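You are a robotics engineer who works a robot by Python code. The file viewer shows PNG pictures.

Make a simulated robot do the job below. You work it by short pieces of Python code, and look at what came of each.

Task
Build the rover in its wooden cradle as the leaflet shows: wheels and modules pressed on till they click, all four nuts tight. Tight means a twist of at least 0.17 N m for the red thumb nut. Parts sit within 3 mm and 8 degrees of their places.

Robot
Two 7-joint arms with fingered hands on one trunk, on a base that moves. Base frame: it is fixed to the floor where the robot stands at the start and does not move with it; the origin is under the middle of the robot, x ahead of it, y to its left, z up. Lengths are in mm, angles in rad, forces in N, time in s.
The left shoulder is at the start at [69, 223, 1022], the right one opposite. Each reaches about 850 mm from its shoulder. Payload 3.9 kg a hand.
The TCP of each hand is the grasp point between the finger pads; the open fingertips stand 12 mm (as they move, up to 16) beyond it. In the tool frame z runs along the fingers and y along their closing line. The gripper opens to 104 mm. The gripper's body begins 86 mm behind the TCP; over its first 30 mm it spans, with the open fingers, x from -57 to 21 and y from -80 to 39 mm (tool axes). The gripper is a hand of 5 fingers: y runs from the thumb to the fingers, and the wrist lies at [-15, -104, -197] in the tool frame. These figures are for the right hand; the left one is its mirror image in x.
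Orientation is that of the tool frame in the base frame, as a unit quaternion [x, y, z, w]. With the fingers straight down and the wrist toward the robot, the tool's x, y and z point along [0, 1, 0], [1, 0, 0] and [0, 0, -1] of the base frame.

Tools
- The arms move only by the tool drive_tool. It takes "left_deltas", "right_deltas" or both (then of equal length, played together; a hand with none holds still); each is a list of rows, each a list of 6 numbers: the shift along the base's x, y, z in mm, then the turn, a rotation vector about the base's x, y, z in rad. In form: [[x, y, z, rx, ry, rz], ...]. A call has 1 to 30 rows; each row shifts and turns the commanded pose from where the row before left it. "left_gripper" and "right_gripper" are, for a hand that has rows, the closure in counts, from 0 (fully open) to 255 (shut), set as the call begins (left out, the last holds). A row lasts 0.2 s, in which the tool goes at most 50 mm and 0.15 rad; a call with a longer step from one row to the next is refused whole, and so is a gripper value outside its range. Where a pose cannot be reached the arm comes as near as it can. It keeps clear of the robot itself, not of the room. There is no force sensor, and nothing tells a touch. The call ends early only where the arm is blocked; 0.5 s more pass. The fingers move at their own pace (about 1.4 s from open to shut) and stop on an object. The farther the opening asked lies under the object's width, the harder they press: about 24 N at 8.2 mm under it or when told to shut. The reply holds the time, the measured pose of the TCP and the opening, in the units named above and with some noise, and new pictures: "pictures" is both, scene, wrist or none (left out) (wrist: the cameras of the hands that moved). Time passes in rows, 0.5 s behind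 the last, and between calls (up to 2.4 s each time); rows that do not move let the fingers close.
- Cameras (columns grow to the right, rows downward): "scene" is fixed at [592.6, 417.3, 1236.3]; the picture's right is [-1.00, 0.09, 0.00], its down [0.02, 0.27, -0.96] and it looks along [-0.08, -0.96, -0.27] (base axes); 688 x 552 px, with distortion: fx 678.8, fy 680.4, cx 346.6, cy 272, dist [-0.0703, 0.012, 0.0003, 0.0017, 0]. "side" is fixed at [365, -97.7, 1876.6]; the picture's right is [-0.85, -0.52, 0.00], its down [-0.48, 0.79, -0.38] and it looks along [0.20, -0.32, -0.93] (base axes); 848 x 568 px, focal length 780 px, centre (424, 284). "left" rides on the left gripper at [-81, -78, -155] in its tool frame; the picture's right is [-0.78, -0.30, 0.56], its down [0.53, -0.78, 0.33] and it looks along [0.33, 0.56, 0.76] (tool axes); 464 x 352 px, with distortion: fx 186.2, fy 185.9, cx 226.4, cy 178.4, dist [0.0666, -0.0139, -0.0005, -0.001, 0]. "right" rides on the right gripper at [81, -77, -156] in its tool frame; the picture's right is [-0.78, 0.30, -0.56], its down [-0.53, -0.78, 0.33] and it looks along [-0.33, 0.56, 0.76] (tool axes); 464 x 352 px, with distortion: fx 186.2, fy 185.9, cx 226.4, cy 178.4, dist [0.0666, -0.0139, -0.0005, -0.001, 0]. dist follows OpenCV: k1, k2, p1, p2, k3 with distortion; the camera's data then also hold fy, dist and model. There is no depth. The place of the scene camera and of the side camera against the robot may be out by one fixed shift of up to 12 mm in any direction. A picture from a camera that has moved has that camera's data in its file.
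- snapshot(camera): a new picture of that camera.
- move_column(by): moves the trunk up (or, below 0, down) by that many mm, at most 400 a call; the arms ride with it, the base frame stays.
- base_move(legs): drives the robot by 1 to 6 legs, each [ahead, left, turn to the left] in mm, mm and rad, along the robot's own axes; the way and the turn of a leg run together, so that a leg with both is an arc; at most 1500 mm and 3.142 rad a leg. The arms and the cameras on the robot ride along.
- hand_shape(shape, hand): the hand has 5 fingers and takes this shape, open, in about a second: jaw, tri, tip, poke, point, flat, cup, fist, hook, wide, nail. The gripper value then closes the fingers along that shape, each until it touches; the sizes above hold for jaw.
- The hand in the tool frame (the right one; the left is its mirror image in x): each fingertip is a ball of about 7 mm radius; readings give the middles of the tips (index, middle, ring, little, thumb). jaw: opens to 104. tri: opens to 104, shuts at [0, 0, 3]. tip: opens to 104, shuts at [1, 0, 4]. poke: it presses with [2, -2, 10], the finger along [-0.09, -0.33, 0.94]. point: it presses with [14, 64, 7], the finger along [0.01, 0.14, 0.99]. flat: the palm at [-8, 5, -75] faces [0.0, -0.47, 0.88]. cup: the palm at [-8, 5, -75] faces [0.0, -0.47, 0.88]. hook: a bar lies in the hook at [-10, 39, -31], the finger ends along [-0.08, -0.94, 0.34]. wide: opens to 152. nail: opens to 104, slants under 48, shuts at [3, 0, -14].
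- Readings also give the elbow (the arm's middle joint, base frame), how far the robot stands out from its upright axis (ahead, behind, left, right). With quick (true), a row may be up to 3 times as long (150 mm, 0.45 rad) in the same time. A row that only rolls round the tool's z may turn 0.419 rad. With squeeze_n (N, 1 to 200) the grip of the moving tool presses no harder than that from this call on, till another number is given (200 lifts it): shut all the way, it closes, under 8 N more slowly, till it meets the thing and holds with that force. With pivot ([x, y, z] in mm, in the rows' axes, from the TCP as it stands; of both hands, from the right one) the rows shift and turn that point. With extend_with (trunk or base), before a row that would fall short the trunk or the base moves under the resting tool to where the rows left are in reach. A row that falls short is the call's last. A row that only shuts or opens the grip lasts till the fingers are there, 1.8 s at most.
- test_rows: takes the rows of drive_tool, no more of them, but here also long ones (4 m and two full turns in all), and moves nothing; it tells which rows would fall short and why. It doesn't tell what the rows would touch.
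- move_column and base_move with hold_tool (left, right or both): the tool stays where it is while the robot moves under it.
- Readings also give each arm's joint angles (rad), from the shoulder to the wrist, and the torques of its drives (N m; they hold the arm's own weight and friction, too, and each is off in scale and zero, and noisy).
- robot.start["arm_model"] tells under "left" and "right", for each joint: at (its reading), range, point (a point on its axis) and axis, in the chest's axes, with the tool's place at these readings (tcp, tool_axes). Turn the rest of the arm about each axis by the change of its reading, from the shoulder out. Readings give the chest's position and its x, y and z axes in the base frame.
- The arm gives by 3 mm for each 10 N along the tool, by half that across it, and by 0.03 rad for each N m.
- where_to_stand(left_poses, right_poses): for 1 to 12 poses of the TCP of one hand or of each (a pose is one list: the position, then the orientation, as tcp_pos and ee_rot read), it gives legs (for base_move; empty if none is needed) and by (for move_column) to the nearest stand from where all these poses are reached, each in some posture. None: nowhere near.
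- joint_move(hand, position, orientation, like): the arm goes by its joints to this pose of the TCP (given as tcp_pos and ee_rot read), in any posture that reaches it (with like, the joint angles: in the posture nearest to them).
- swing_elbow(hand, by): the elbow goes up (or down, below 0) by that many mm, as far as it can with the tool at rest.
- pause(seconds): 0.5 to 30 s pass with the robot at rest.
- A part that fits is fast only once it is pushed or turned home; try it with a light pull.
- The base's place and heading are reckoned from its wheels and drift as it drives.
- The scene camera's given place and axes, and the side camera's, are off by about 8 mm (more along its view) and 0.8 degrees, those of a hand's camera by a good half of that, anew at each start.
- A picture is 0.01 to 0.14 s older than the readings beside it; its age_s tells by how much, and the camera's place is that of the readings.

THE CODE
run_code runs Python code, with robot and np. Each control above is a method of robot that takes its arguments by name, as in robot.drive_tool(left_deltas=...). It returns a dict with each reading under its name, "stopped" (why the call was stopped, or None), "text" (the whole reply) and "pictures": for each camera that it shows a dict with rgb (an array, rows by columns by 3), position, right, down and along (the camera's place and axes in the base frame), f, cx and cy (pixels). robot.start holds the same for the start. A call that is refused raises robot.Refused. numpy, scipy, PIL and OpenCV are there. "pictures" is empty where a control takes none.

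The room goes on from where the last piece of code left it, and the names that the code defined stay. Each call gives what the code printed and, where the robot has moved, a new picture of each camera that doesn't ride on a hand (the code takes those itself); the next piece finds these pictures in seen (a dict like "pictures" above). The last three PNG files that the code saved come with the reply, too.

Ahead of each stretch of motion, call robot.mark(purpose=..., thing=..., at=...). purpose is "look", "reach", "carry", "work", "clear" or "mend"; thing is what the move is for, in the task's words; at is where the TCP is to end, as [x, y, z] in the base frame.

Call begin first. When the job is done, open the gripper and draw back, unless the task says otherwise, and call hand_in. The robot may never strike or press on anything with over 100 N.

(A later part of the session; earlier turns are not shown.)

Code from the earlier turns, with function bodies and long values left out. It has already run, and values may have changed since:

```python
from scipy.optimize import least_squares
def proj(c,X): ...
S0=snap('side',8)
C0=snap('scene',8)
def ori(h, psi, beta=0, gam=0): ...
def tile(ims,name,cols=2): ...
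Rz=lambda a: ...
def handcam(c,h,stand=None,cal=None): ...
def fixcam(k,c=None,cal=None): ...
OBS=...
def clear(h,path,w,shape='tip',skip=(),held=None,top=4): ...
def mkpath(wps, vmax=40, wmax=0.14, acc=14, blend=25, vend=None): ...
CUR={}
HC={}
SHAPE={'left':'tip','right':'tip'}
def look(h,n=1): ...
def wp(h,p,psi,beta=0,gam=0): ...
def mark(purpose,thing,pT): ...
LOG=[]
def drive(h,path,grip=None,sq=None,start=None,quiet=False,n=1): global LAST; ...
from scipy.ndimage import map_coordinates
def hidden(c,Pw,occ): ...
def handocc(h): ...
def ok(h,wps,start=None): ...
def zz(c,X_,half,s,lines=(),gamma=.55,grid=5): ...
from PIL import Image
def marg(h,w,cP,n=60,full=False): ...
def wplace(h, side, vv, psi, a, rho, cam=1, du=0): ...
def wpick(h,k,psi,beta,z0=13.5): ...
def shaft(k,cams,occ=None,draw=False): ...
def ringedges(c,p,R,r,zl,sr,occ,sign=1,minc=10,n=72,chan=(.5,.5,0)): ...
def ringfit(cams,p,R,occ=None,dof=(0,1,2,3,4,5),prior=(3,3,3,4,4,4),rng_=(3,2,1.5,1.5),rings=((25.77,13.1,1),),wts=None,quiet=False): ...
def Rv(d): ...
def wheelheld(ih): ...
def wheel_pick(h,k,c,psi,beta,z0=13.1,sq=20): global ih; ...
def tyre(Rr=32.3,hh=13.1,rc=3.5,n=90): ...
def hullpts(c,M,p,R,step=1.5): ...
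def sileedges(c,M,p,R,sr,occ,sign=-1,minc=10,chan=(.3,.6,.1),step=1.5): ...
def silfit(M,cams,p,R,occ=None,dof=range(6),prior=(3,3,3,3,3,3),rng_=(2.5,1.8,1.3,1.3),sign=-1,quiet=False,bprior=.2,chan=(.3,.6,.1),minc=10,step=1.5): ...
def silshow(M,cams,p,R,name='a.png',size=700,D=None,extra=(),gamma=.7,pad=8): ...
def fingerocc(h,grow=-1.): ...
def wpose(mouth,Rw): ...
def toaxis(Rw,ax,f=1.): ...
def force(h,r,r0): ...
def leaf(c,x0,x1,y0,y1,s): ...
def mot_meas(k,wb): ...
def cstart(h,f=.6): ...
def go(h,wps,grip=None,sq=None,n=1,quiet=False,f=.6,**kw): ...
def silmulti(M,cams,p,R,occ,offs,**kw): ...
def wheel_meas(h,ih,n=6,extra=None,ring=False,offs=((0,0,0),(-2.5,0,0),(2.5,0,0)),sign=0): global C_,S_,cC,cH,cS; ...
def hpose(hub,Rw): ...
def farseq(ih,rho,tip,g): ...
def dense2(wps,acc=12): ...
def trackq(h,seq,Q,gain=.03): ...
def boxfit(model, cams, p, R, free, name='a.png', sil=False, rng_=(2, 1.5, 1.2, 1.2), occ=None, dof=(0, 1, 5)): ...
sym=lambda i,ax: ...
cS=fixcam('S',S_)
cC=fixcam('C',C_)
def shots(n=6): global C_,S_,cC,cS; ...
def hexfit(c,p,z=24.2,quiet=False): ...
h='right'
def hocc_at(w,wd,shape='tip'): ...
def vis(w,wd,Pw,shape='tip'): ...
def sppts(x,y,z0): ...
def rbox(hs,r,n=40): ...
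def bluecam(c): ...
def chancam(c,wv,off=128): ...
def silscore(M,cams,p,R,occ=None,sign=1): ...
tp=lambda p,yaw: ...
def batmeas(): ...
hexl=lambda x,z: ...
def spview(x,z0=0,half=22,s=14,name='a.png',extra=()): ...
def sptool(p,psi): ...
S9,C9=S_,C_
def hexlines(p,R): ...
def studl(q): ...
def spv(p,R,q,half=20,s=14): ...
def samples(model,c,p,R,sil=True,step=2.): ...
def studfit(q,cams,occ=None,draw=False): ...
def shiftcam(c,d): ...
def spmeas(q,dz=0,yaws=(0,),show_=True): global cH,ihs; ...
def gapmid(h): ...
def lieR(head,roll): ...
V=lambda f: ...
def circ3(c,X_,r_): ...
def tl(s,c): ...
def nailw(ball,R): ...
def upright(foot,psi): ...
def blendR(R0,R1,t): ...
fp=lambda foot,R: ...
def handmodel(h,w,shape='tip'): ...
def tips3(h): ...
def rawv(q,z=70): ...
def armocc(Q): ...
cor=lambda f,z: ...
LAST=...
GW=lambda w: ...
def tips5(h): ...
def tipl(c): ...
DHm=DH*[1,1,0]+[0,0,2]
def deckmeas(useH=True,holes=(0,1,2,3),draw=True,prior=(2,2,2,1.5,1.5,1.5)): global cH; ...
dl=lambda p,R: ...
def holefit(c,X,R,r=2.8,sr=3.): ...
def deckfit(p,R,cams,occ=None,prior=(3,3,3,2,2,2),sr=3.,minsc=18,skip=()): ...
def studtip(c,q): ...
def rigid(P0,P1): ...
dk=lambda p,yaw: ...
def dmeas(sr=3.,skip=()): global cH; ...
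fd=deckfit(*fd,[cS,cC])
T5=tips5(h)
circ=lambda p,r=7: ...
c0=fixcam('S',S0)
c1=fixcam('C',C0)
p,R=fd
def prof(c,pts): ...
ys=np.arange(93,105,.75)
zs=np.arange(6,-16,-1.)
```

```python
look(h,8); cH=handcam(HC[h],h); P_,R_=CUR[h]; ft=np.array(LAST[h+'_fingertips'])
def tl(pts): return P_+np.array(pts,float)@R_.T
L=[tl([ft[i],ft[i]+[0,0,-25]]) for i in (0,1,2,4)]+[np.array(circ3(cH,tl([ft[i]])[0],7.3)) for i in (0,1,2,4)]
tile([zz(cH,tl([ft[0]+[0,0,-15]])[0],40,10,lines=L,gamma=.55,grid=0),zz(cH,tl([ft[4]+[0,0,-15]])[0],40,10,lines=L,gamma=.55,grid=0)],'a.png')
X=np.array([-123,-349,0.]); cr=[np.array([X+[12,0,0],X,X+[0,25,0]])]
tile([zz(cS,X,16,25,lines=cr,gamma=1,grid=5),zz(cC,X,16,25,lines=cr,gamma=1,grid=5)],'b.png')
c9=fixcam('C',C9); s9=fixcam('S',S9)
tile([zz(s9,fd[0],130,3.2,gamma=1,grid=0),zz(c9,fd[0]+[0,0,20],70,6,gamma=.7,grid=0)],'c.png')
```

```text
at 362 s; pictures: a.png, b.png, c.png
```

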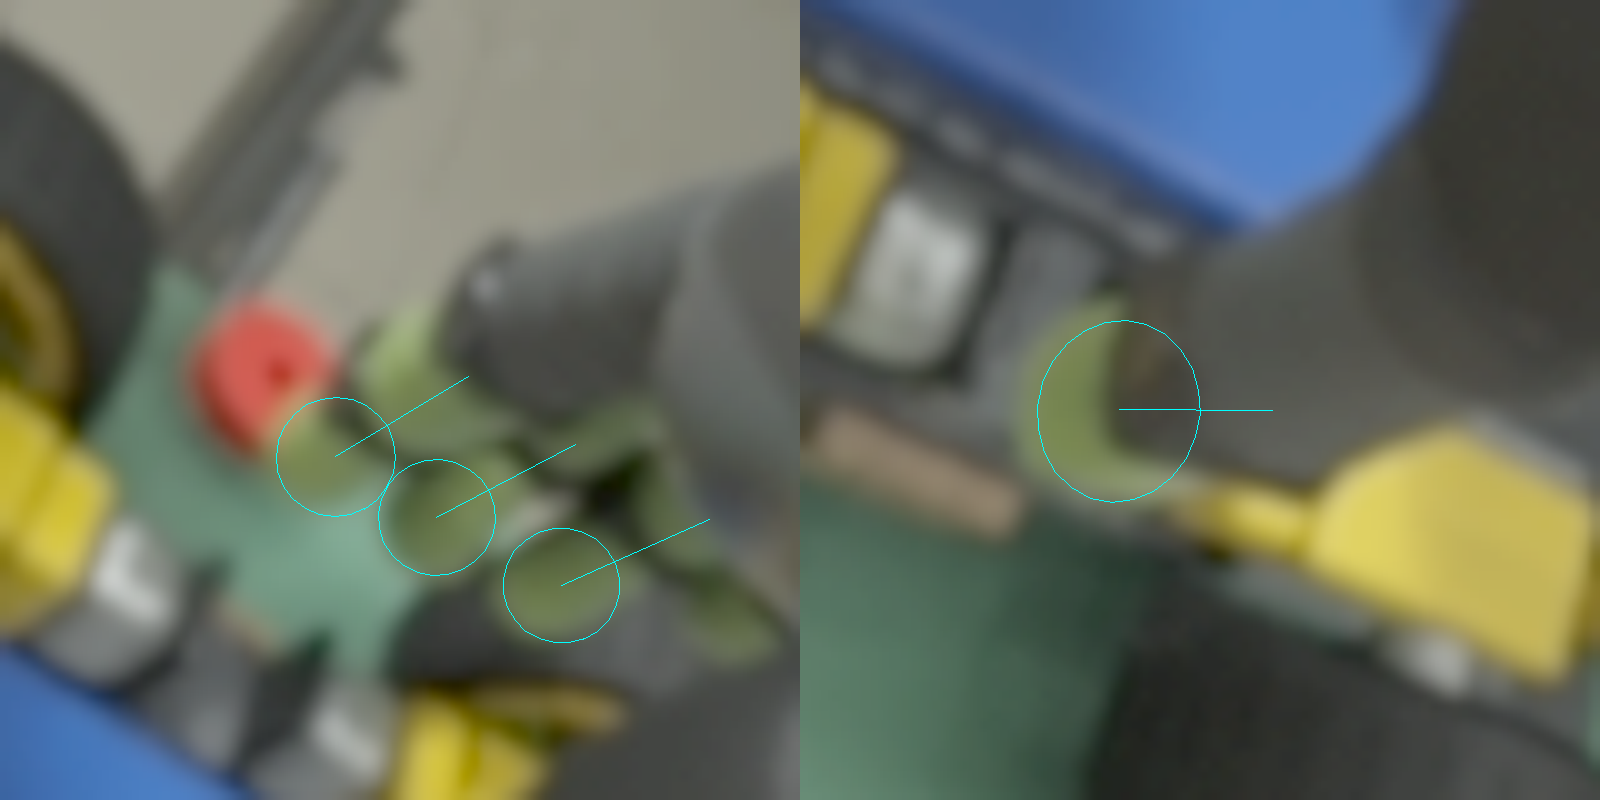

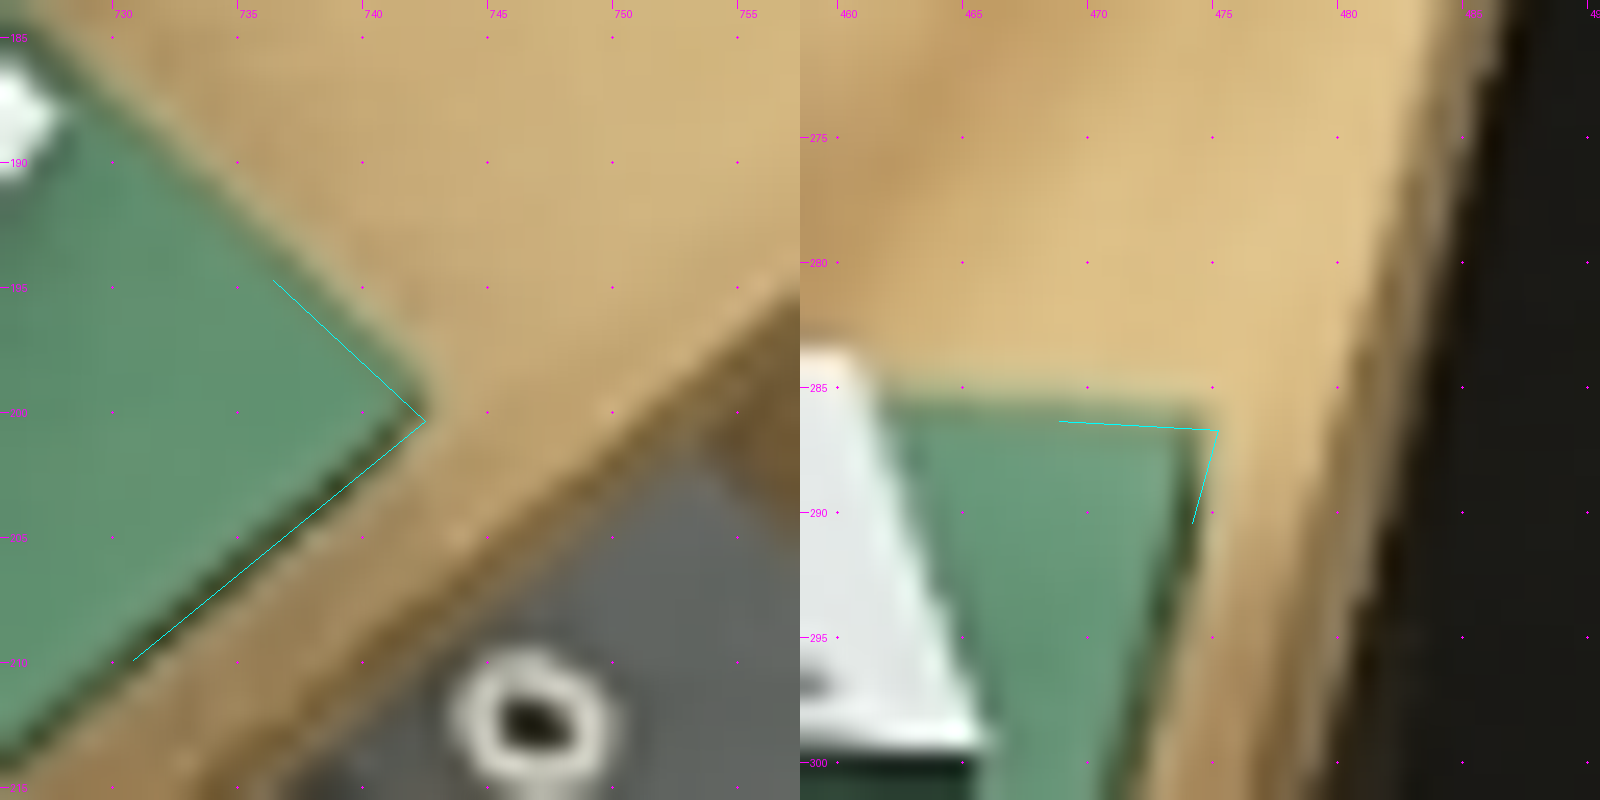

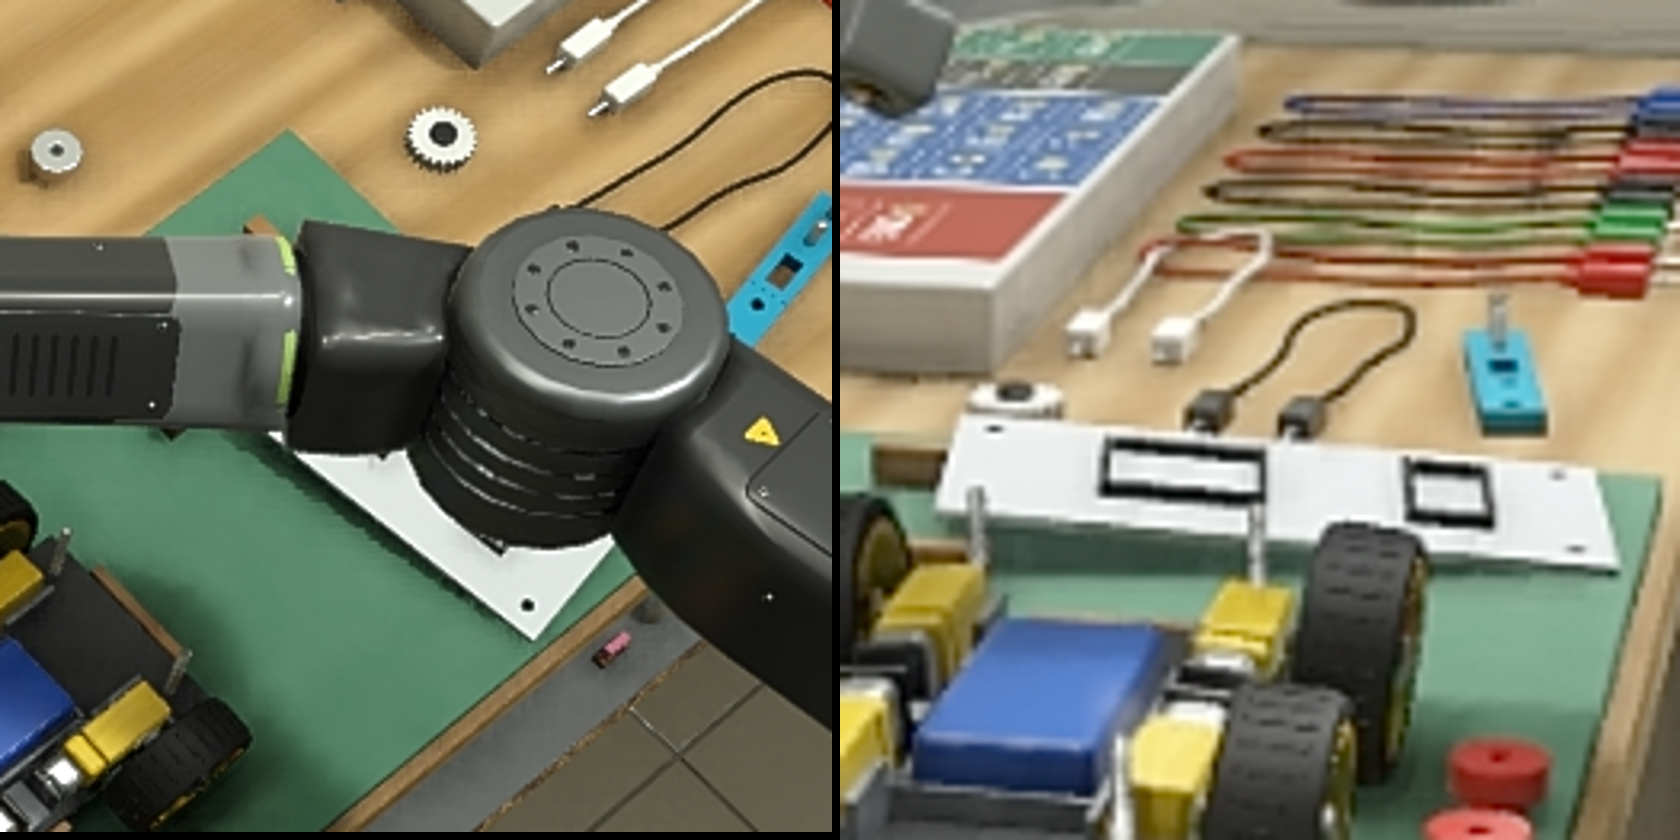

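```python
print(OBS['deck'],OBS['deckf'])
hd=np.degrees(np.arctan2(fd[1][1,1],fd[1][0,1])); print('heading',hd,'tilt',np.degrees(np.arcsin(fd[1][2,1])),np.degrees(np.arcsin(fd[1][2,0])))
pd_=fd[0]-[0,0,2.3]
OBS['deck']=('b',pd_.copy(),np.array([49,100,1.5]),fd[1].copy()); OBS['deckf']=('b',pd_+fd[1]@[0,-5,4],np.array([27,60,2.5]),fd[1].copy())
Rg=ori(h,hd+90,0,1.3)
pg=np.r_[fd[0][:2],11.2]+Rg@[0,0.4,0]
hov=(pg+[0,0,15],Rg)
seq=[cstart(h),(CUR[h][0]+[0,0,26],CUR[h][1]),wp(h,(-5,-130,100),140,0,.6),(pg+[0,4,62],Rg),hov]
path=mkpath(seq); print(len(path),ok(h,path),clear(h,path,104,'tri',top=5))
print(clear(h,[(pg,Rg)],104,'tri',top=5))
```

```text
('b', array([ -10.49, -271.78,   12.02]), array([100. ,  49.5,   1.5]), array([[ 0.98, -0.17, -0.08],
       [ 0.16,  0.99, -0.01],
       [ 0.08,  0.  ,  1.  ]])) ('b', array([ -18.66, -273.15,   15.39]), array([60. , 27. ,  2.5]), array([[ 0.98, -0.17, -0.08],
       [ 0.16,  0.99, -0.01],
       [ 0.08,  0.  ,  1.  ]]))
heading 10.971648586803466 tilt 4.9434816674609054 0.1896466126826576
15 True [(6.9, 'deck', 'tip', 14), (14.8, 'mat', 'tip', 14), (21.5, 'Wnr', 'tip', 4), (22.6, 'Wfr', 'tip', 3), (22.8, 'table', 'tip', 14)]
[(-0.2, 'mat', 'tip', 0), (0.8, 'deck', 'tip', 0), (7.8, 'table', 'tip', 0), (20.5, 'deckf', 'tip', 0), (44.0, 'bar2', 'curl', 0)]
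at 362 s; pictures: scene, side
```

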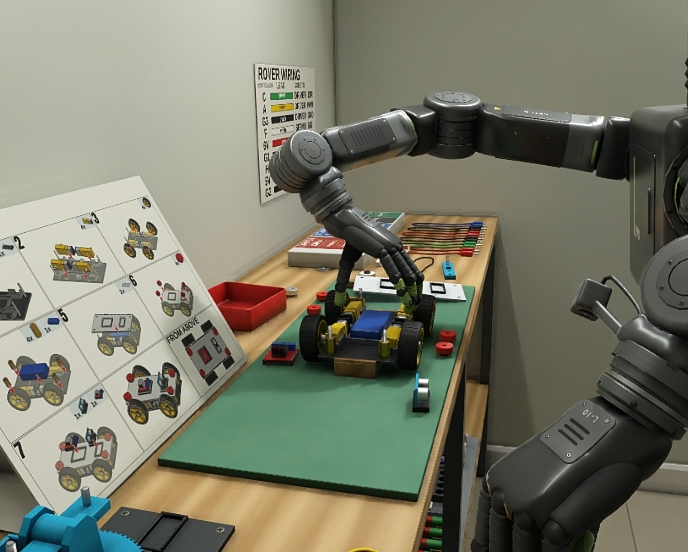

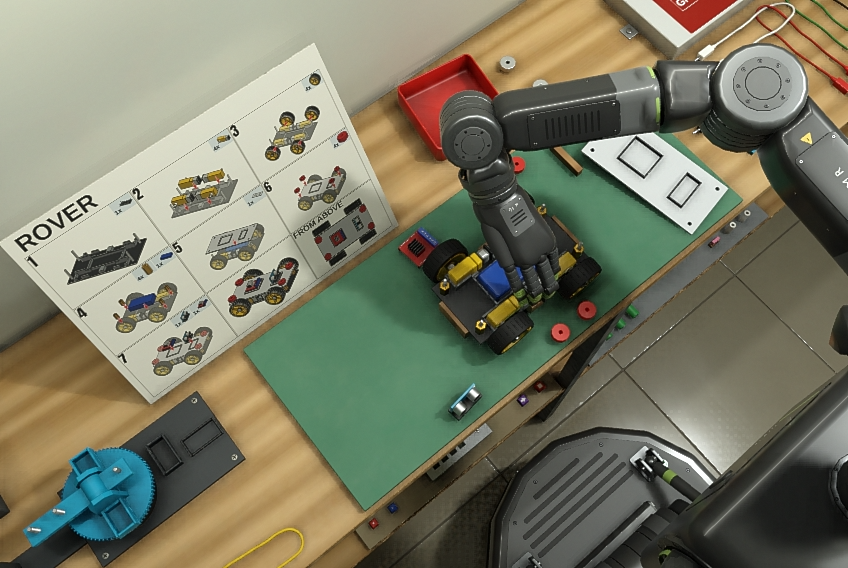

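```python
mark('mend','deck',pg)
r=robot.hand_shape(shape='tri',hand=h); SHAPE[h]='tri'; LAST=r; print(r['stopped'],r['right_fingertips'],r['right_width'])
shots(10); look(h,3); T5=tips5(h)
tile([zz(cC,T5[4]+[0,0,20],36,11,lines=[circ(T5[4])],gamma=.5,grid=0),zz(cC,T5[0]+[0,0,20],36,11,lines=[circ(T5[0])],gamma=.5,grid=0)],'b.png')
seq[0]=cstart(h); path=mkpath(seq)
drive(h,path,start=seq[0],n=8)
shots(10); cH=handcam(HC[h],h)
fd2=deckfit(*fd,[cS,cC],handocc(h))
T3=tips3(h); print(T3.round(1)); print('in deck frame',((T3-fd[0])@fd[1]).round(1))
tile([zz(cS,T3[:2].mean(0),26,15,lines=tipl(cS)+dl(*fd),gamma=.6,grid=0),zz(cC,T3[:2].mean(0),26,15,lines=tipl(cC)+dl(*fd),gamma=.6,grid=0),zz(cH,T3[:2].mean(0),39,10,lines=tipl(cH)+dl(*fd),gamma=.6,grid=0),zz(cH,T3[2],39,10,lines=tipl(cH)+dl(*fd),gamma=.6,grid=0)],'a.png')
```

```text
None [[8.1, 57.7, 2.7], [-8.8, 58.6, 4.2], [-25.2, -6.8, -51.7], [-37.0, -8.9, -56.8], [0.6, -59.0, 1.4]] 98.6
right t 367.4 at [  -7.8 -279.1   25.6] err [-0.44 -2.61 -0.59] [-0.13 -0.1   0.1 ] w 98.7 idx [ 8.1 57.7  2.7] th [  0.6 -59.    1.4] q [ 1.88  1.11 -2.    1.62  2.34 -1.2  -1.48]
deck [  -7.19 -276.73   12.26] d [ 0.06  0.18  0.2   0.09  0.04 -0.05] [(0, 0, [-0.1, -0.0], 151), (0, 1, [-0.0, -0.1], 175), (0, 2, [-0.2, -0.0], 175), (0, 3, [-0.1, -0.2], 209), (1, 0, [0.1, -0.0], 132), (1, 1, [0.6, 0.1], 53), (1, 2, [0.3, -0.0], 33), (1, 3, [0.1, 0.0], 68)]
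[[ -26.8 -224.    24.1]
 [ -10.4 -219.9   22.6]
 [   3.  -337.1   23. ]]
in deck frame [[-55.6  -8.1  12.9]
 [-56.6   8.7  10. ]
 [ 61.1  -0.5  10.9]]
at 367 s; pictures: scene, side, b.png, a.png
```

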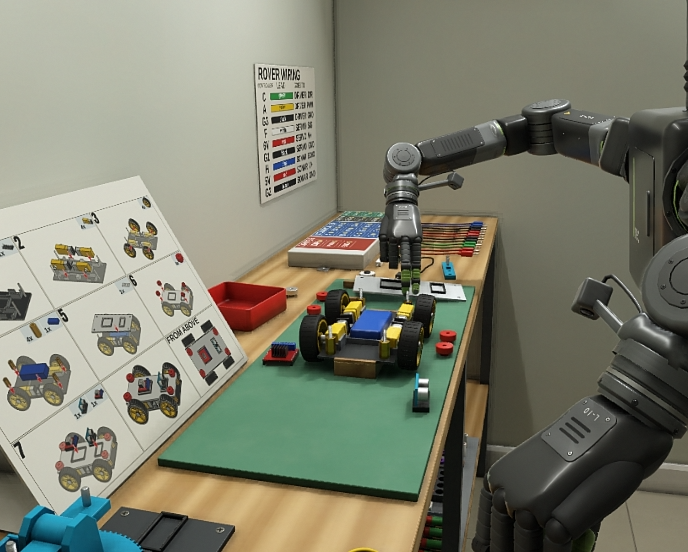

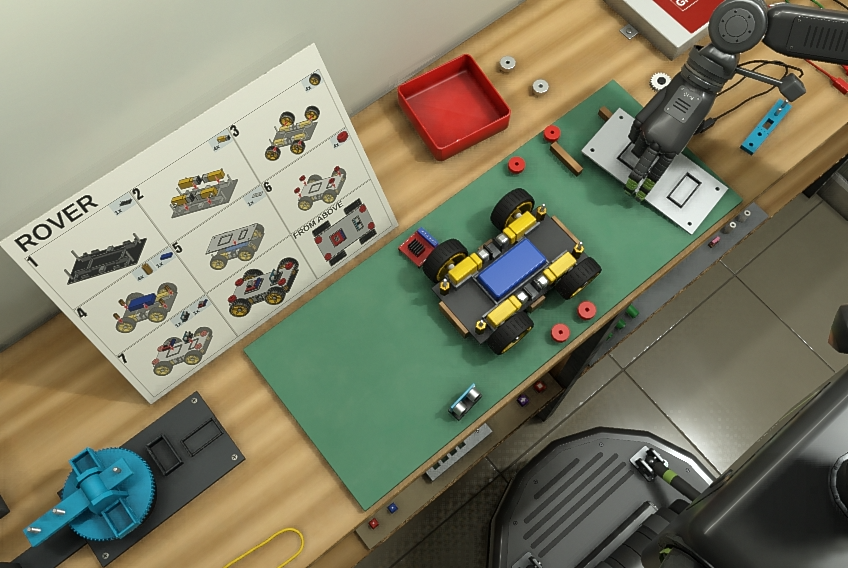

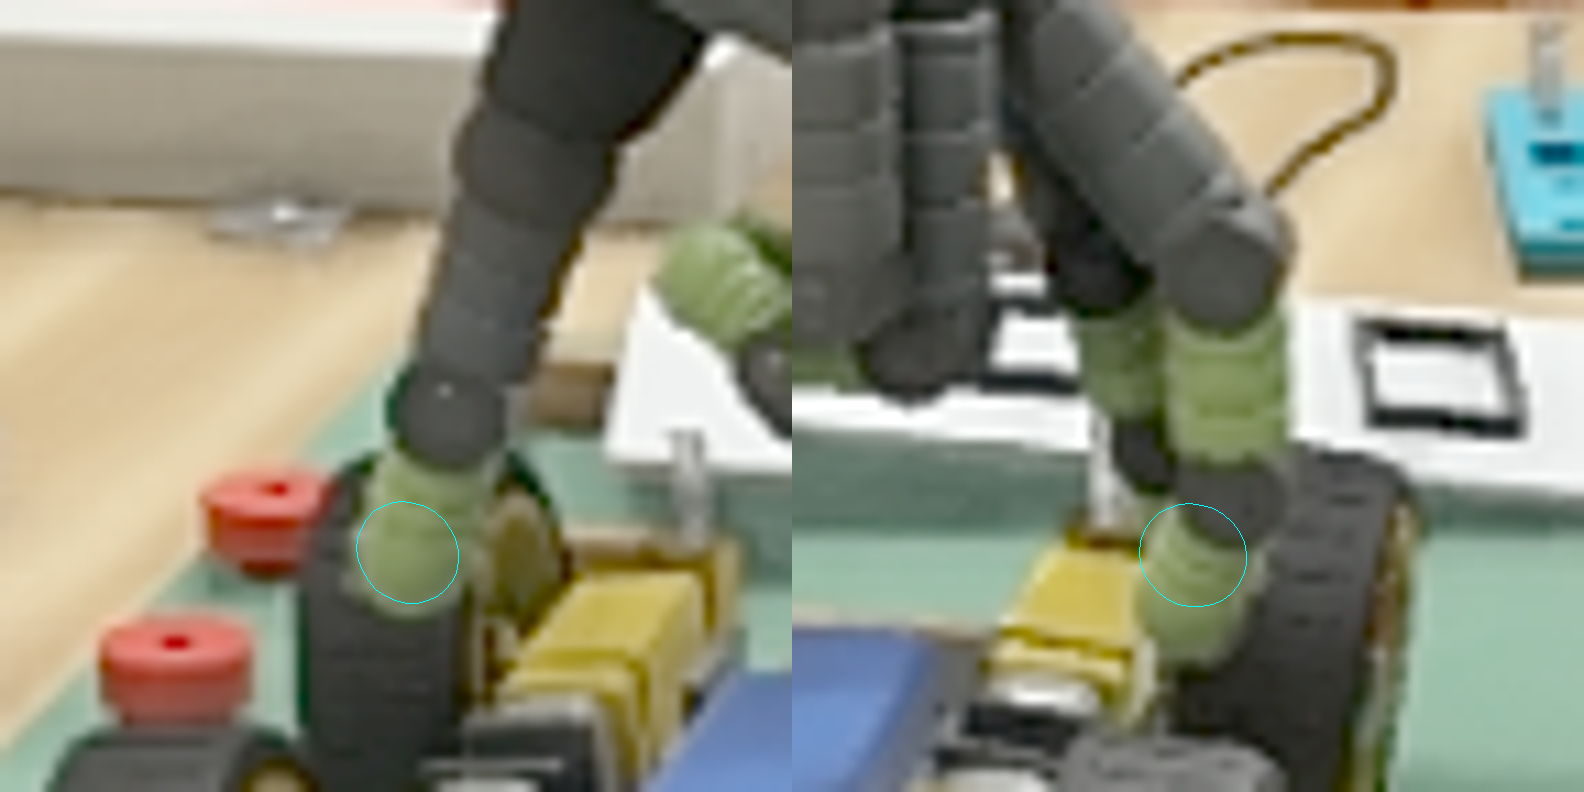

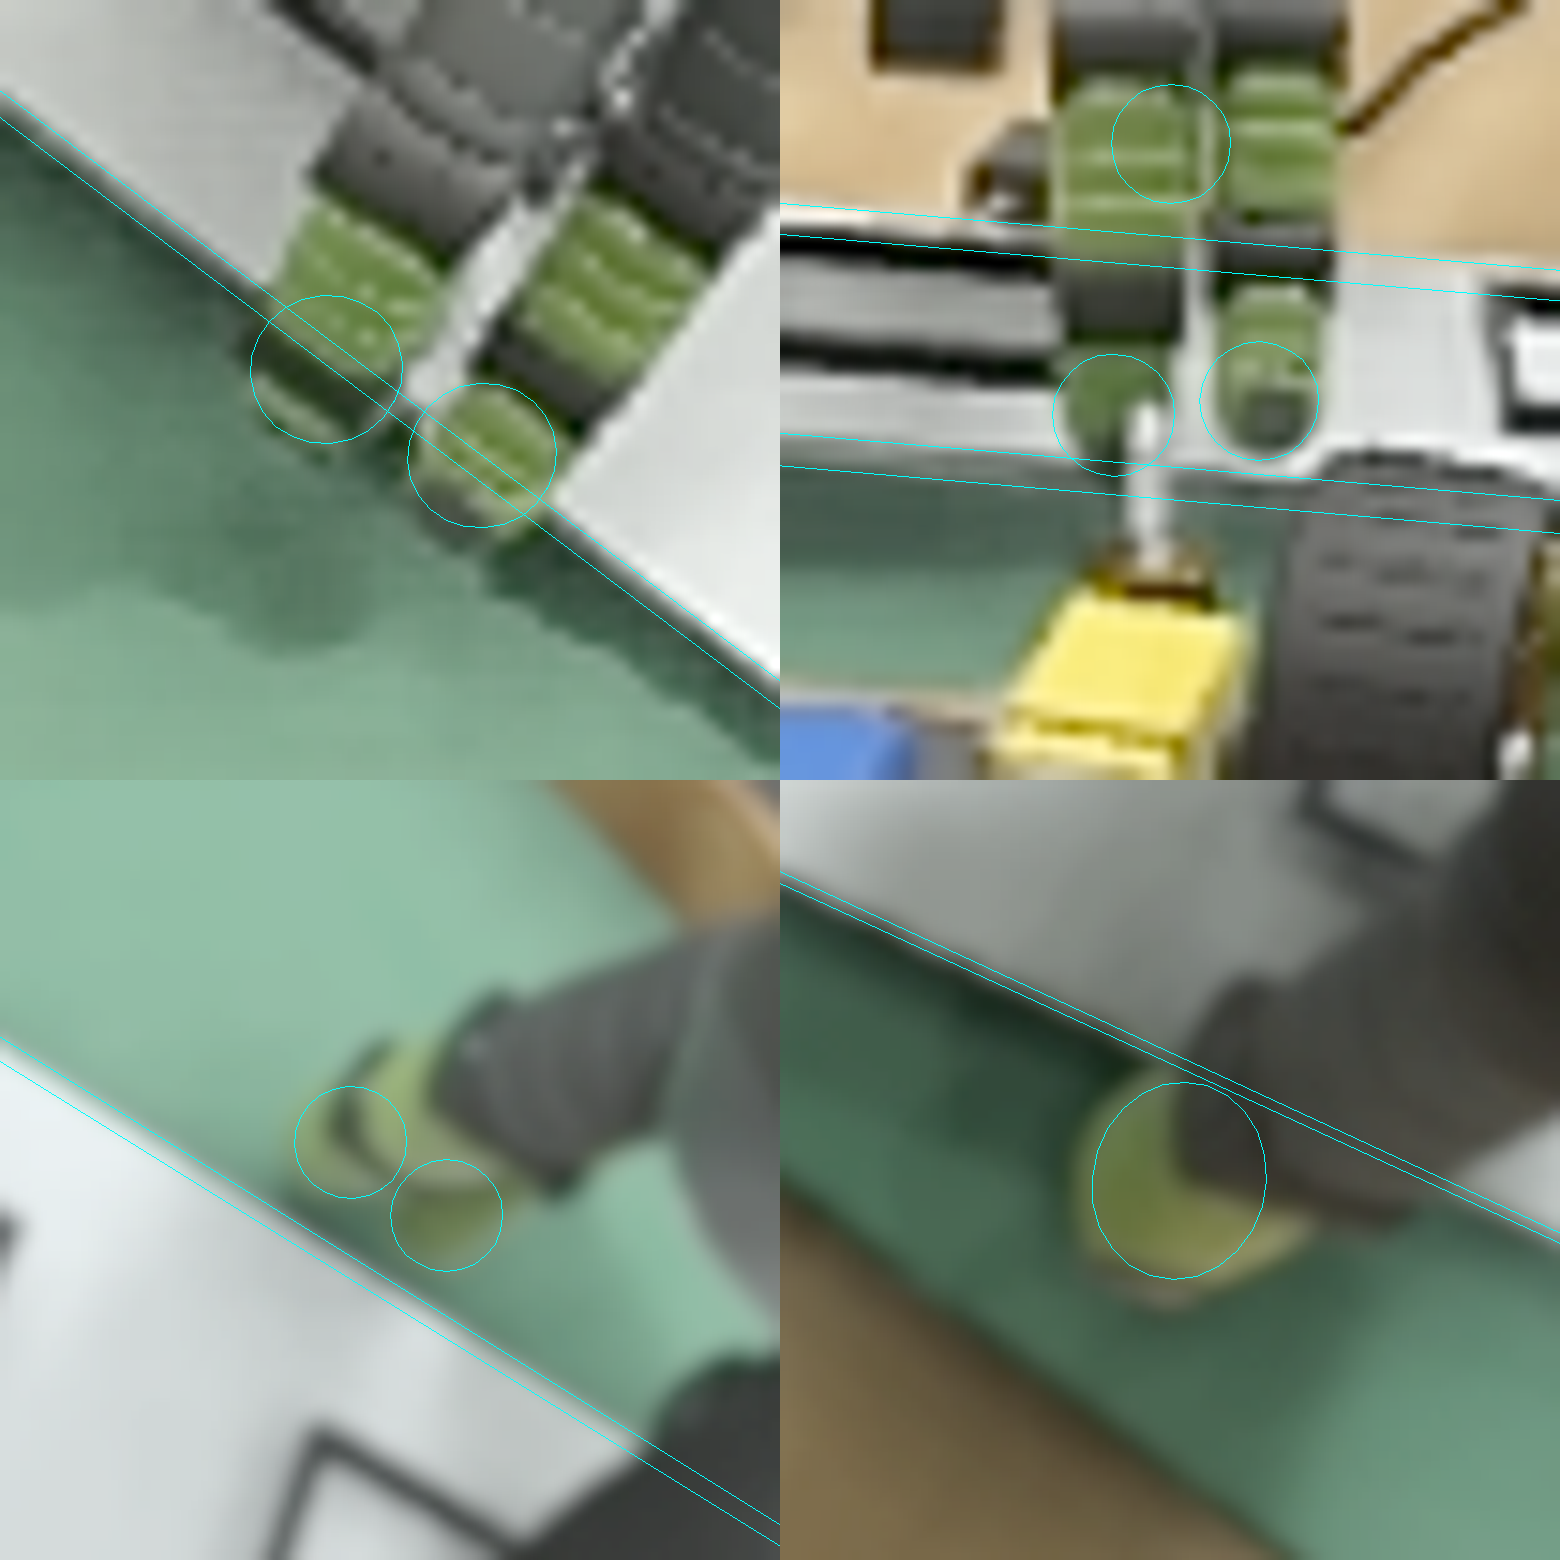

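```python
prev=None
for i,e in enumerate(LOG):
    hh=e[0]; r=e[3]; ft=np.array(r[hh+'_fingertips']); key=(hh,tuple(ft[[0,1,4],1]))
    if key!=prev: print(i,hh[0],r['time_s'],r[hh+'_shape'],'w',r[hh+'_width'],'y',ft[:,1].tolist(),'z',ft[[0,1,4],2].tolist(),e[2][0].round(0))
    prev=key
```

```text
-8.7, -21.0] z [2.7, -49.1, 2.3] [-35. 413.  12.]
5 l 66.5 tip w 13.9 y [14.6, -2.1, -5.1, -5.9, -11.6] z [4.2, -59.6, 3.5] [39. 41. 64.]
6 l 72.9 tip w 13.9 y [14.6, -2.1, -5.1, -5.9, -12.2] z [4.2, -59.6, 3.1] [38. 43. 56.]
7 l 76.8 tip w 13.9 y [14.3, -2.1, -5.1, -5.9, -12.5] z [4.9, -59.6, 3.8] [38. 43. 45.]
8 l 78.1 tip w 13.9 y [13.9, -2.1, -5.1, -5.9, -12.5] z [3.0, -59.6, 3.8] [38. 43. 45.]
9 r 103.6 tip w 80.3 y [46.9, -3.7, -7.4, -8.0, -47.8] z [4.5, -47.3, 2.9] [ -43. -153.   13.]
10 r 110.6 tip w 61.7 y [39.5, -2.3, -4.9, -5.5, -36.3] z [3.5, -58.8, 3.5] [ -85. -160.   14.]
11 r 114.8 tip w 78.3 y [45.1, -4.0, -7.0, -8.4, -46.2] z [3.4, -47.3, 3.5] [ -85. -156.   55.]
12 r 116.1 tip w 30.9 y [19.9, -4.2, -6.7, -8.4, -22.8] z [3.8, -48.1, 2.9] [ -84. -159.   20.]
13 r 122.3 tip w 11.6 y [13.6, -2.2, -4.9, -4.6, -13.6] z [4.0, -58.7, 3.0] [-42. -40.  64.]
14 r 123.7 tip w 11.7 y [13.6, -2.2, -4.9, -4.6, -14.1] z [4.0, -58.7, 1.2] [-41. -40.  58.]
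15 r 125.3 tip w 13.0 y [12.6, -2.2, -4.9, -4.6, -14.6] z [3.6, -58.7, 2.9] [-40. -41.  59.]
20 r 132.4 tip w 13.2 y [13.9, -2.2, -4.9, -4.6, -14.3] z [4.7, -58.7, 3.3] [-39. -44.  47.]
21 r 133.1 tip w 13.2 y [13.2, -2.2, -4.9, -4.6, -15.2] z [4.0, -58.7, 3.3] [-40. -43.  44.]
22 r 135.7 tip w 24.6 y [21.8, -3.5, -8.0, -9.4, -20.9] z [4.3, -47.1, 3.6] [-39. -41.  82.]
23 r 139.4 tip w 80.3 y [46.9, -3.5, -8.0, -9.4, -48.2] z [3.2, -47.1, 2.8] [133. -31.  46.]
25 r 146.7 tip w 60.4 y [35.8, -3.4, -3.7, -5.1, -39.9] z [4.7, -57.7, 3.4] [ -81. -160.   17.]
26 r 152.0 tip w 77.7 y [44.8, -3.8, -7.3, -9.0, -46.3] z [4.1, -46.7, 2.6] [ -84. -157.   56.]
27 r 153.3 tip w 33.8 y [18.8, -3.7, -7.3, -8.5, -21.6] z [3.0, -47.8, 1.6] [ -83. -157.   21.]
28 r 159.5 tip w 15.7 y [12.1, -1.7, -5.3, -5.1, -17.3] z [3.9, -59.6, 2.6] [-40.  37.  62.]
29 r 160.2 tip w 14.4 y [12.1, -1.7, -5.3, -5.1, -16.7] z [3.9, -59.6, 2.8] [-38.  38.  54.]
31 r 162.7 tip w 15.5 y [12.1, -1.7, -5.3, -5.1, -16.6] z [3.9, -59.6, 3.5] [-38.  39.  48.]
32 r 164.0 tip w 15.5 y [12.1, -1.7, -5.3, -5.1, -17.0] z [3.9, -59.6, 3.2] [-37.  37.  46.]
33 r 169.0 tip w 82.9 y [47.0, -4.3, -6.7, -8.0, -47.9] z [3.4, -46.7, 3.2] [ 130. -298.   44.]
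35 r 176.5 tip w 61.5 y [38.2, -2.2, -4.7, -6.1, -37.4] z [4.3, -58.3, 2.8] [ -80. -162.   14.]
36 r 181.0 tip w 76.5 y [45.0, -4.1, -7.3, -9.1, -46.3] z [3.0, -48.0, 3.2] [ -83. -161.   57.]
37 r 182.9 tip w 33.6 y [22.9, -4.0, -7.3, -8.6, -24.1] z [4.0, -47.0, 2.3] [ -84. -164.   23.]
38 r 186.9 tip w 18.3 y [13.3, -3.5, -3.9, -4.9, -15.8] z [3.0, -58.5, 2.4] [ 41. -42.  64.]
41 r 190.9 tip w 17.9 y [13.3, -3.5, -3.9, -4.9, -15.4] z [3.0, -58.5, 1.8] [ 39. -38.  48.]
42 r 192.0 tip w 17.4 y [13.3, -3.5, -3.9, -4.9, -16.1] z [3.0, -58.5, 2.1] [ 40. -40.  46.]
43 r 192.8 tip w 16.5 y [14.2, -3.5, -3.9, -4.9, -15.1] z [4.5, -58.5, 1.8] [ 39. -42.  46.]
44 r 194.0 tip w 16.4 y [14.2, -3.5, -3.9, -4.9, -14.6] z [4.5, -58.5, 1.4] [ 39. -40.  45.]
45 r 195.1 tip w 37.2 y [26.5, -4.6, -5.9, -7.2, -25.8] z [3.9, -52.2, 3.0] [ 39. -39.  44.]
46 r 199.1 tip w 76.8 y [46.5, -4.1, -7.4, -8.4, -47.1] z [3.9, -48.3, 3.3] [  50. -153.   52.]
48 r 207.1 tip w 54.4 y [36.3, -3.4, -5.0, -5.2, -36.0] z [3.6, -58.3, 2.4] [-90. -62.  60.]
50 r 209.6 tip w 54.4 y [36.3, -3.4, -3.7, -5.0, -36.3] z [3.6, -58.3, 3.0] [-76. -61.  38.]
51 r 211.0 tip w 54.5 y [34.9, -3.4, -3.7, -5.0, -36.5] z [4.6, -58.3, 2.9] [-72. -60.  38.]
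52 r 212.5 tip w 55.4 y [36.3, -3.4, -3.7, -5.0, -35.9] z [4.6, -58.3, 3.0] [-71. -65.  37.]
53 r 213.8 tip w 53.9 y [35.7, -3.4, -3.7, -5.0, -36.6] z [4.7, -58.3, 2.4] [-63. -64.  38.]
54 r 215.3 tip w 54.4 y [35.7, -3.4, -3.7, -5.0, -36.7] z [3.6, -58.3, 2.8] [-66. -63.  36.]
55 r 220.1 tip w 78.1 y [45.9, -3.7, -6.8, -7.9, -47.0] z [4.3, -46.5, 2.9] [-15. 171.  49.]
57 r 227.5 tip w 54.9 y [35.9, -3.0, -3.7, -4.9, -36.6] z [3.8, -57.6, 3.1] [-87.  59.  40.]
58 r 229.0 tip w 55.1 y [35.9, -3.0, -3.7, -4.9, -37.5] z [3.8, -57.6, 3.0] [-74.  62.  39.]
59 r 230.6 tip w 55.2 y [35.8, -3.0, -3.7, -4.9, -37.5] z [4.2, -57.6, 3.0] [-65.  61.  39.]
60 r 231.8 tip w 55.5 y [36.3, -3.0, -3.7, -4.9, -36.7] z [4.0, -57.6, 3.4] [-70.  60.  39.]
61 r 235.3 tip w 79.5 y [46.1, -4.6, -6.7, -7.6, -47.0] z [3.3, -46.4, 2.6] [-59. 269. 107.]
63 r 246.0 tip w 55.8 y [36.9, -3.2, -4.1, -5.1, -35.1] z [4.0, -59.0, 3.4] [ 85. -61.  40.]
64 r 247.4 tip w 56.0 y [36.9, -3.2, -4.1, -5.1, -35.0] z [4.0, -59.0, 2.7] [ 73. -64.  40.]
65 r 248.5 tip w 55.5 y [36.1, -3.2, -4.1, -5.1, -35.1] z [4.0, -59.0, 3.1] [ 65. -65.  41.]
66 r 250.4 tip w 55.4 y [37.4, -3.2, -4.1, -5.1, -35.0] z [4.0, -59.0, 3.1] [ 68. -64.  40.]
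67 r 254.6 tip w 80.6 y [46.5, -2.7, -7.1, -7.9, -46.2] z [3.6, -48.1, 3.4] [ 28. 300.  47.]
69 r 261.8 tip w 55.5 y [32.8, -3.2, -5.2, -5.2, -38.8] z [3.4, -58.5, 3.3] [86. 61. 53.]
72 r 265.7 tip w 54.8 y [33.9, -3.2, -5.2, -5.2, -37.5] z [3.3, -58.5, 2.9] [58. 64. 42.]
73 r 267.2 tip w 55.2 y [33.0, -3.2, -5.2, -5.2, -37.5] z [3.4, -58.5, 3.2] [67. 64. 41.]
74 r 270.0 tip w 90.6 y [57.9, -4.5, -7.5, -8.7, -60.4] z [1.5, -47.3, 1.0] [103. 185.  32.]
76 r 279.6 tip w 84.5 y [48.8, -2.7, -5.5, -5.2, -50.4] z [4.7, -57.9, 3.0] [ 1.  3. 54.]
79 r 283.3 tip w 94.2 y [51.9, -3.9, -7.0, -7.6, -57.9] z [3.0, -47.3, 1.7] [ 4.  5. 93.]
80 r 285.6 tip w 22.8 y [19.2, -3.9, -7.0, -7.6, -21.1] z [3.7, -47.3, 2.8] [ 85. 120.  38.]
82 r 289.9 tip w 9.2 y [12.1, -2.7, -4.7, -6.9, -12.7] z [4.7, -55.5, 3.1] [38. 89. 91.]
83 r 290.9 tip w 9.3 y [12.1, -4.4, -6.0, -6.9, -12.7] z [4.7, -54.5, 3.1] [34. 88. 87.]
86 r 295.4 tip w 25.2 y [19.9, -4.4, -7.3, -8.2, -20.9] z [4.5, -47.6, 3.4] [134. 116.  39.]
88 r 300.7 tip w 6.7 y [11.3, -1.6, -4.4, -4.9, -12.2] z [5.3, -58.2, 2.2] [ 37. -89.  89.]
91 r 303.2 tip w 6.5 y [11.3, -1.6, -4.4, -4.9, -11.4] z [5.3, -58.2, 3.1] [ 38. -88.  58.]
92 r 306.6 tip w 23.7 y [18.8, -3.8, -7.1, -8.0, -19.1] z [4.7, -46.9, 2.9] [-92. 212.  40.]
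94 r 310.7 tip w 24.8 y [20.1, -4.4, -6.6, -8.5, -20.1] z [4.2, -46.8, 2.9] [-104.  220.   24.]
95 r 311.6 tip w 25.5 y [20.1, -4.4, -6.6, -8.5, -19.8] z [4.2, -46.8, 3.2] [-103.  219.   15.]
96 r 312.3 tip w 25.8 y [20.1, -4.4, -6.6, -8.5, -21.2] z [4.2, -46.8, 3.2] [-103.  220.   14.]
97 r 315.7 tip w 22.2 y [16.1, -3.4, -6.8, -9.1, -19.2] z [4.0, -47.3, 1.9] [-103.  219.   14.]
98 r 316.5 tip w 17.4 y [16.1, -3.4, -6.8, -9.1, -18.4] z [4.0, -47.3, 3.2] [-104.  219.   30.]
99 r 321.4 nail w 22.7 y [18.8, -4.1, -6.8, -7.9, -19.7] z [-13.8, -46.0, -15.2] [-109.  225.   -3.]
100 r 323.4 nail w 8.4 y [10.2, -4.1, -6.8, -6.4, -13.3] z [-14.0, -55.5, -15.0] [-108.  226.   -4.]
101 r 324.3 nail w 8.3 y [10.2, -3.4, -5.9, -6.4, -12.5] z [-14.0, -54.4, -16.2] [-99. 235.   8.]
102 r 328.7 nail w 7.1 y [9.2, -3.4, -6.1, -7.1, -12.6] z [-14.0, -54.4, -15.2] [-29.  94.  82.]
106 r 335.6 nail w 21.6 y [17.3, -4.1, -6.9, -8.5, -18.9] z [-13.2, -48.1, -14.2] [-111.   87.   78.]
107 r 338.7 tri w 26.9 y [19.5, 19.0, -7.2, -8.2, -22.0] z [4.0, 4.5, 2.8] [-111.   86.   38.]
108 r 339.9 tri w 24.5 y [19.5, 19.3, -7.2, -8.2, -19.9] z [4.0, 4.1, 2.7] [-110.   87.   22.]
109 r 344.1 tri w 5.4 y [5.7, 11.6, -4.5, -7.2, -11.1] z [3.7, 4.4, 3.1] [-37. -87.  89.]
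110 r 345.2 tri w 6.0 y [5.5, 9.6, -6.1, -7.3, -11.1] z [2.9, 1.9, 3.1] [-39. -87.  82.]
111 r 346.2 tri w 6.2 y [4.4, 9.6, -6.1, -7.3, -11.1] z [3.1, 1.9, 3.1] [-40. -87.  83.]
112 r 347.2 tri w 5.2 y [4.4, 9.9, -6.1, -7.3, -11.1] z [3.1, 4.3, 3.1] [-40. -87.  78.]
114 r 351.9 tri w 22.3 y [17.9, 17.6, -7.3, -8.6, -19.1] z [4.2, 4.1, 2.7] [ -16. -273.   48.]
115 r 354.2 wide w 114.7 y [63.1, 63.9, 65.5, 61.7, -66.5] z [-0.2, 0.5, -2.1] [ -17. -273.   26.]
116 r 355.3 wide w 113.4 y [63.1, 63.9, 65.5, 60.1, -64.8] z [-0.2, 0.5, -1.1] [ -17. -271.   11.]
117 r 357.8 wide w 92.4 y [51.6, 52.6, 52.3, 46.6, -58.4] z [4.4, 3.7, 2.1] [ -16. -270.   36.]
118 r 362.3 wide w 89.3 y [51.6, 52.6, 52.3, 52.2, -53.1] z [4.4, 3.7, 2.8] [-4. -3. 72.]
119 r 367.4 tri w 98.7 y [57.7, 58.6, -6.6, -7.2, -59.0] z [2.7, 4.2, 1.4] [  -8. -279.   26.]
at 367 s; pictures: none, as the robot has not moved
```

```python
print(OBS['mat'],OBS['table'],OBS['bar2'])
c0=fixcam('S',S0)
for u0 in (-40,0,40,80):
    vs=np.arange(-344,-357,-.75)
    P=np.mean([prof(c0,np.c_[np.full(len(vs),u),vs,np.full(len(vs),2.3)]) for u in np.arange(u0-10,u0+10,1.)],0)
    print(u0,[(float(x),int(v[0])) for x,v in zip(vs,P)])
gl=[np.array([[u,-420,-5.7],[u,-355,-5.7]]) for u in (-40,-20,0,20,40)]+[np.array([[-40,v,-5.7],[40,v,-5.7]]) for v in (-370,-380,-390,-400)]
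tile([zz(c0,np.array([5,-365,0.]),50,8,lines=gl+[np.array([[-60,-350,2.3],[60,-350,2.3]])],gamma=1,grid=0),Image.fromarray(HC[h]['rgb']).resize((928,704))],'a.png')
```

```text
('b', array([14.5,  0. , -4. ]), array([136.5, 349. ,   4. ]), array([[1., 0., 0.],
       [0., 1., 0.],
       [0., 0., 1.]])) ('b', array([ 95.,   0., -28.]), array([ 225., 1300.,   20.]), array([[1., 0., 0.],
       [0., 1., 0.],
       [0., 0., 1.]])) ('b', array([  85., -286.,    8.]), array([31.,  6.,  9.]), array([[1., 0., 0.],
       [0., 1., 0.],
       [0., 0., 1.]]))
-40 [(-344.0, 95), (-344.75, 96), (-345.5, 98), (-346.25, 100), (-347.0, 104), (-347.75, 109), (-348.5, 120), (-349.25, 136), (-350.0, 153), (-350.75, 165), (-351.5, 170), (-352.25, 172), (-353.0, 173), (-353.75, 175), (-354.5, 176), (-355.25, 177), (-356.0, 177), (-356.75, 178)]
0 [(-344.0, 97), (-344.75, 98), (-345.5, 99), (-346.25, 102), (-347.0, 105), (-347.75, 110), (-348.5, 120), (-349.25, 135), (-350.0, 151), (-350.75, 162), (-351.5, 168), (-352.25, 171), (-353.0, 173), (-353.75, 174), (-354.5, 176), (-355.25, 178), (-356.0, 178), (-356.75, 179)]
40 [(-344.0, 98), (-344.75, 99), (-345.5, 100), (-346.25, 102), (-347.0, 105), (-347.75, 110), (-348.5, 121), (-349.25, 140), (-350.0, 162), (-350.75, 177), (-351.5, 183), (-352.25, 185), (-353.0, 187), (-353.75, 189), (-354.5, 192), (-355.25, 195), (-356.0, 197), (-356.75, 198)]
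80 [(-344.0, 100), (-344.75, 100), (-345.5, 101), (-346.25, 103), (-347.0, 106), (-347.75, 112), (-348.5, 123), (-349.25, 140), (-350.0, 157), (-350.75, 167), (-351.5, 172), (-352.25, 176), (-353.0, 178), (-353.75, 180), (-354.5, 183), (-355.25, 185), (-356.0, 186), (-356.75, 188)]
at 367 s; pictures: a.png
```

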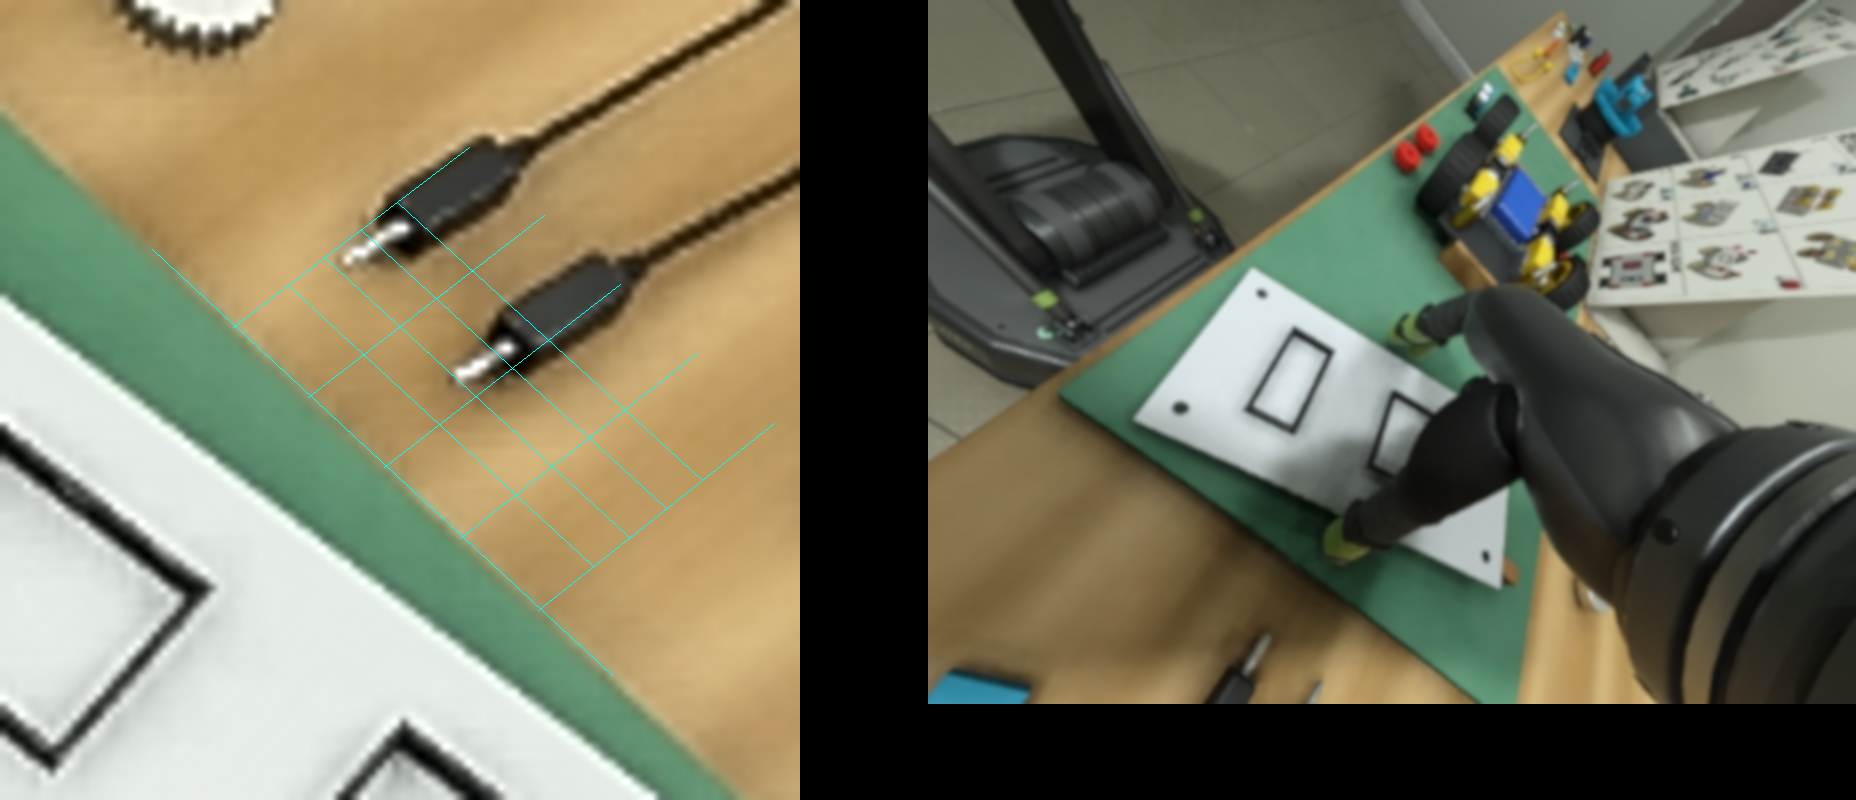

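```python
fd=fd2
def hdeck(p,R,cH,sr=4.):
    # deck pose (shift only) as the hand camera sees it
    obs=[]
    for i,x in enumerate(DHm):
        X=p+R@x
        if hidden(cH,X[None],handocc(h))[0]: continue
        uv,s=holefit(cH,X,R,sr=sr); obs.append((i,uv,s))
    obs=[o for o in obs if o[2]>25]
    f=lambda x:np.concatenate([(proj(cH,p+x[:3]+Rz(np.radians(x[3]))@R@DHm[i])[0]-uv) for i,uv,s in obs]+[x[3:]/2])
    s_=least_squares(f,np.zeros(4)); print('shift',s_.x.round(2),'res',s_.fun.round(1),[(i,int(s)) for i,_,s in obs]); return p+s_.x[:3],Rz(np.radians(s_.x[3]))@R
fh=hdeck(*fd,cH)
print('tips in deck frame',((tips3(h)-fh[0])@fh[1]).round(1))
```

```text
shift [ 0.42 -0.64 -1.47  0.12] res [ 0.   0.  -0.  -0.1 -0.   0.1  0.1] [(0, 98), (2, 114), (3, 104)]
tips in deck frame [[-56.2  -8.3  14.1]
 [-57.1   8.4  11.2]
 [ 60.5  -0.8  12.3]]
at 367 s; pictures: none, as the robot has not moved
```

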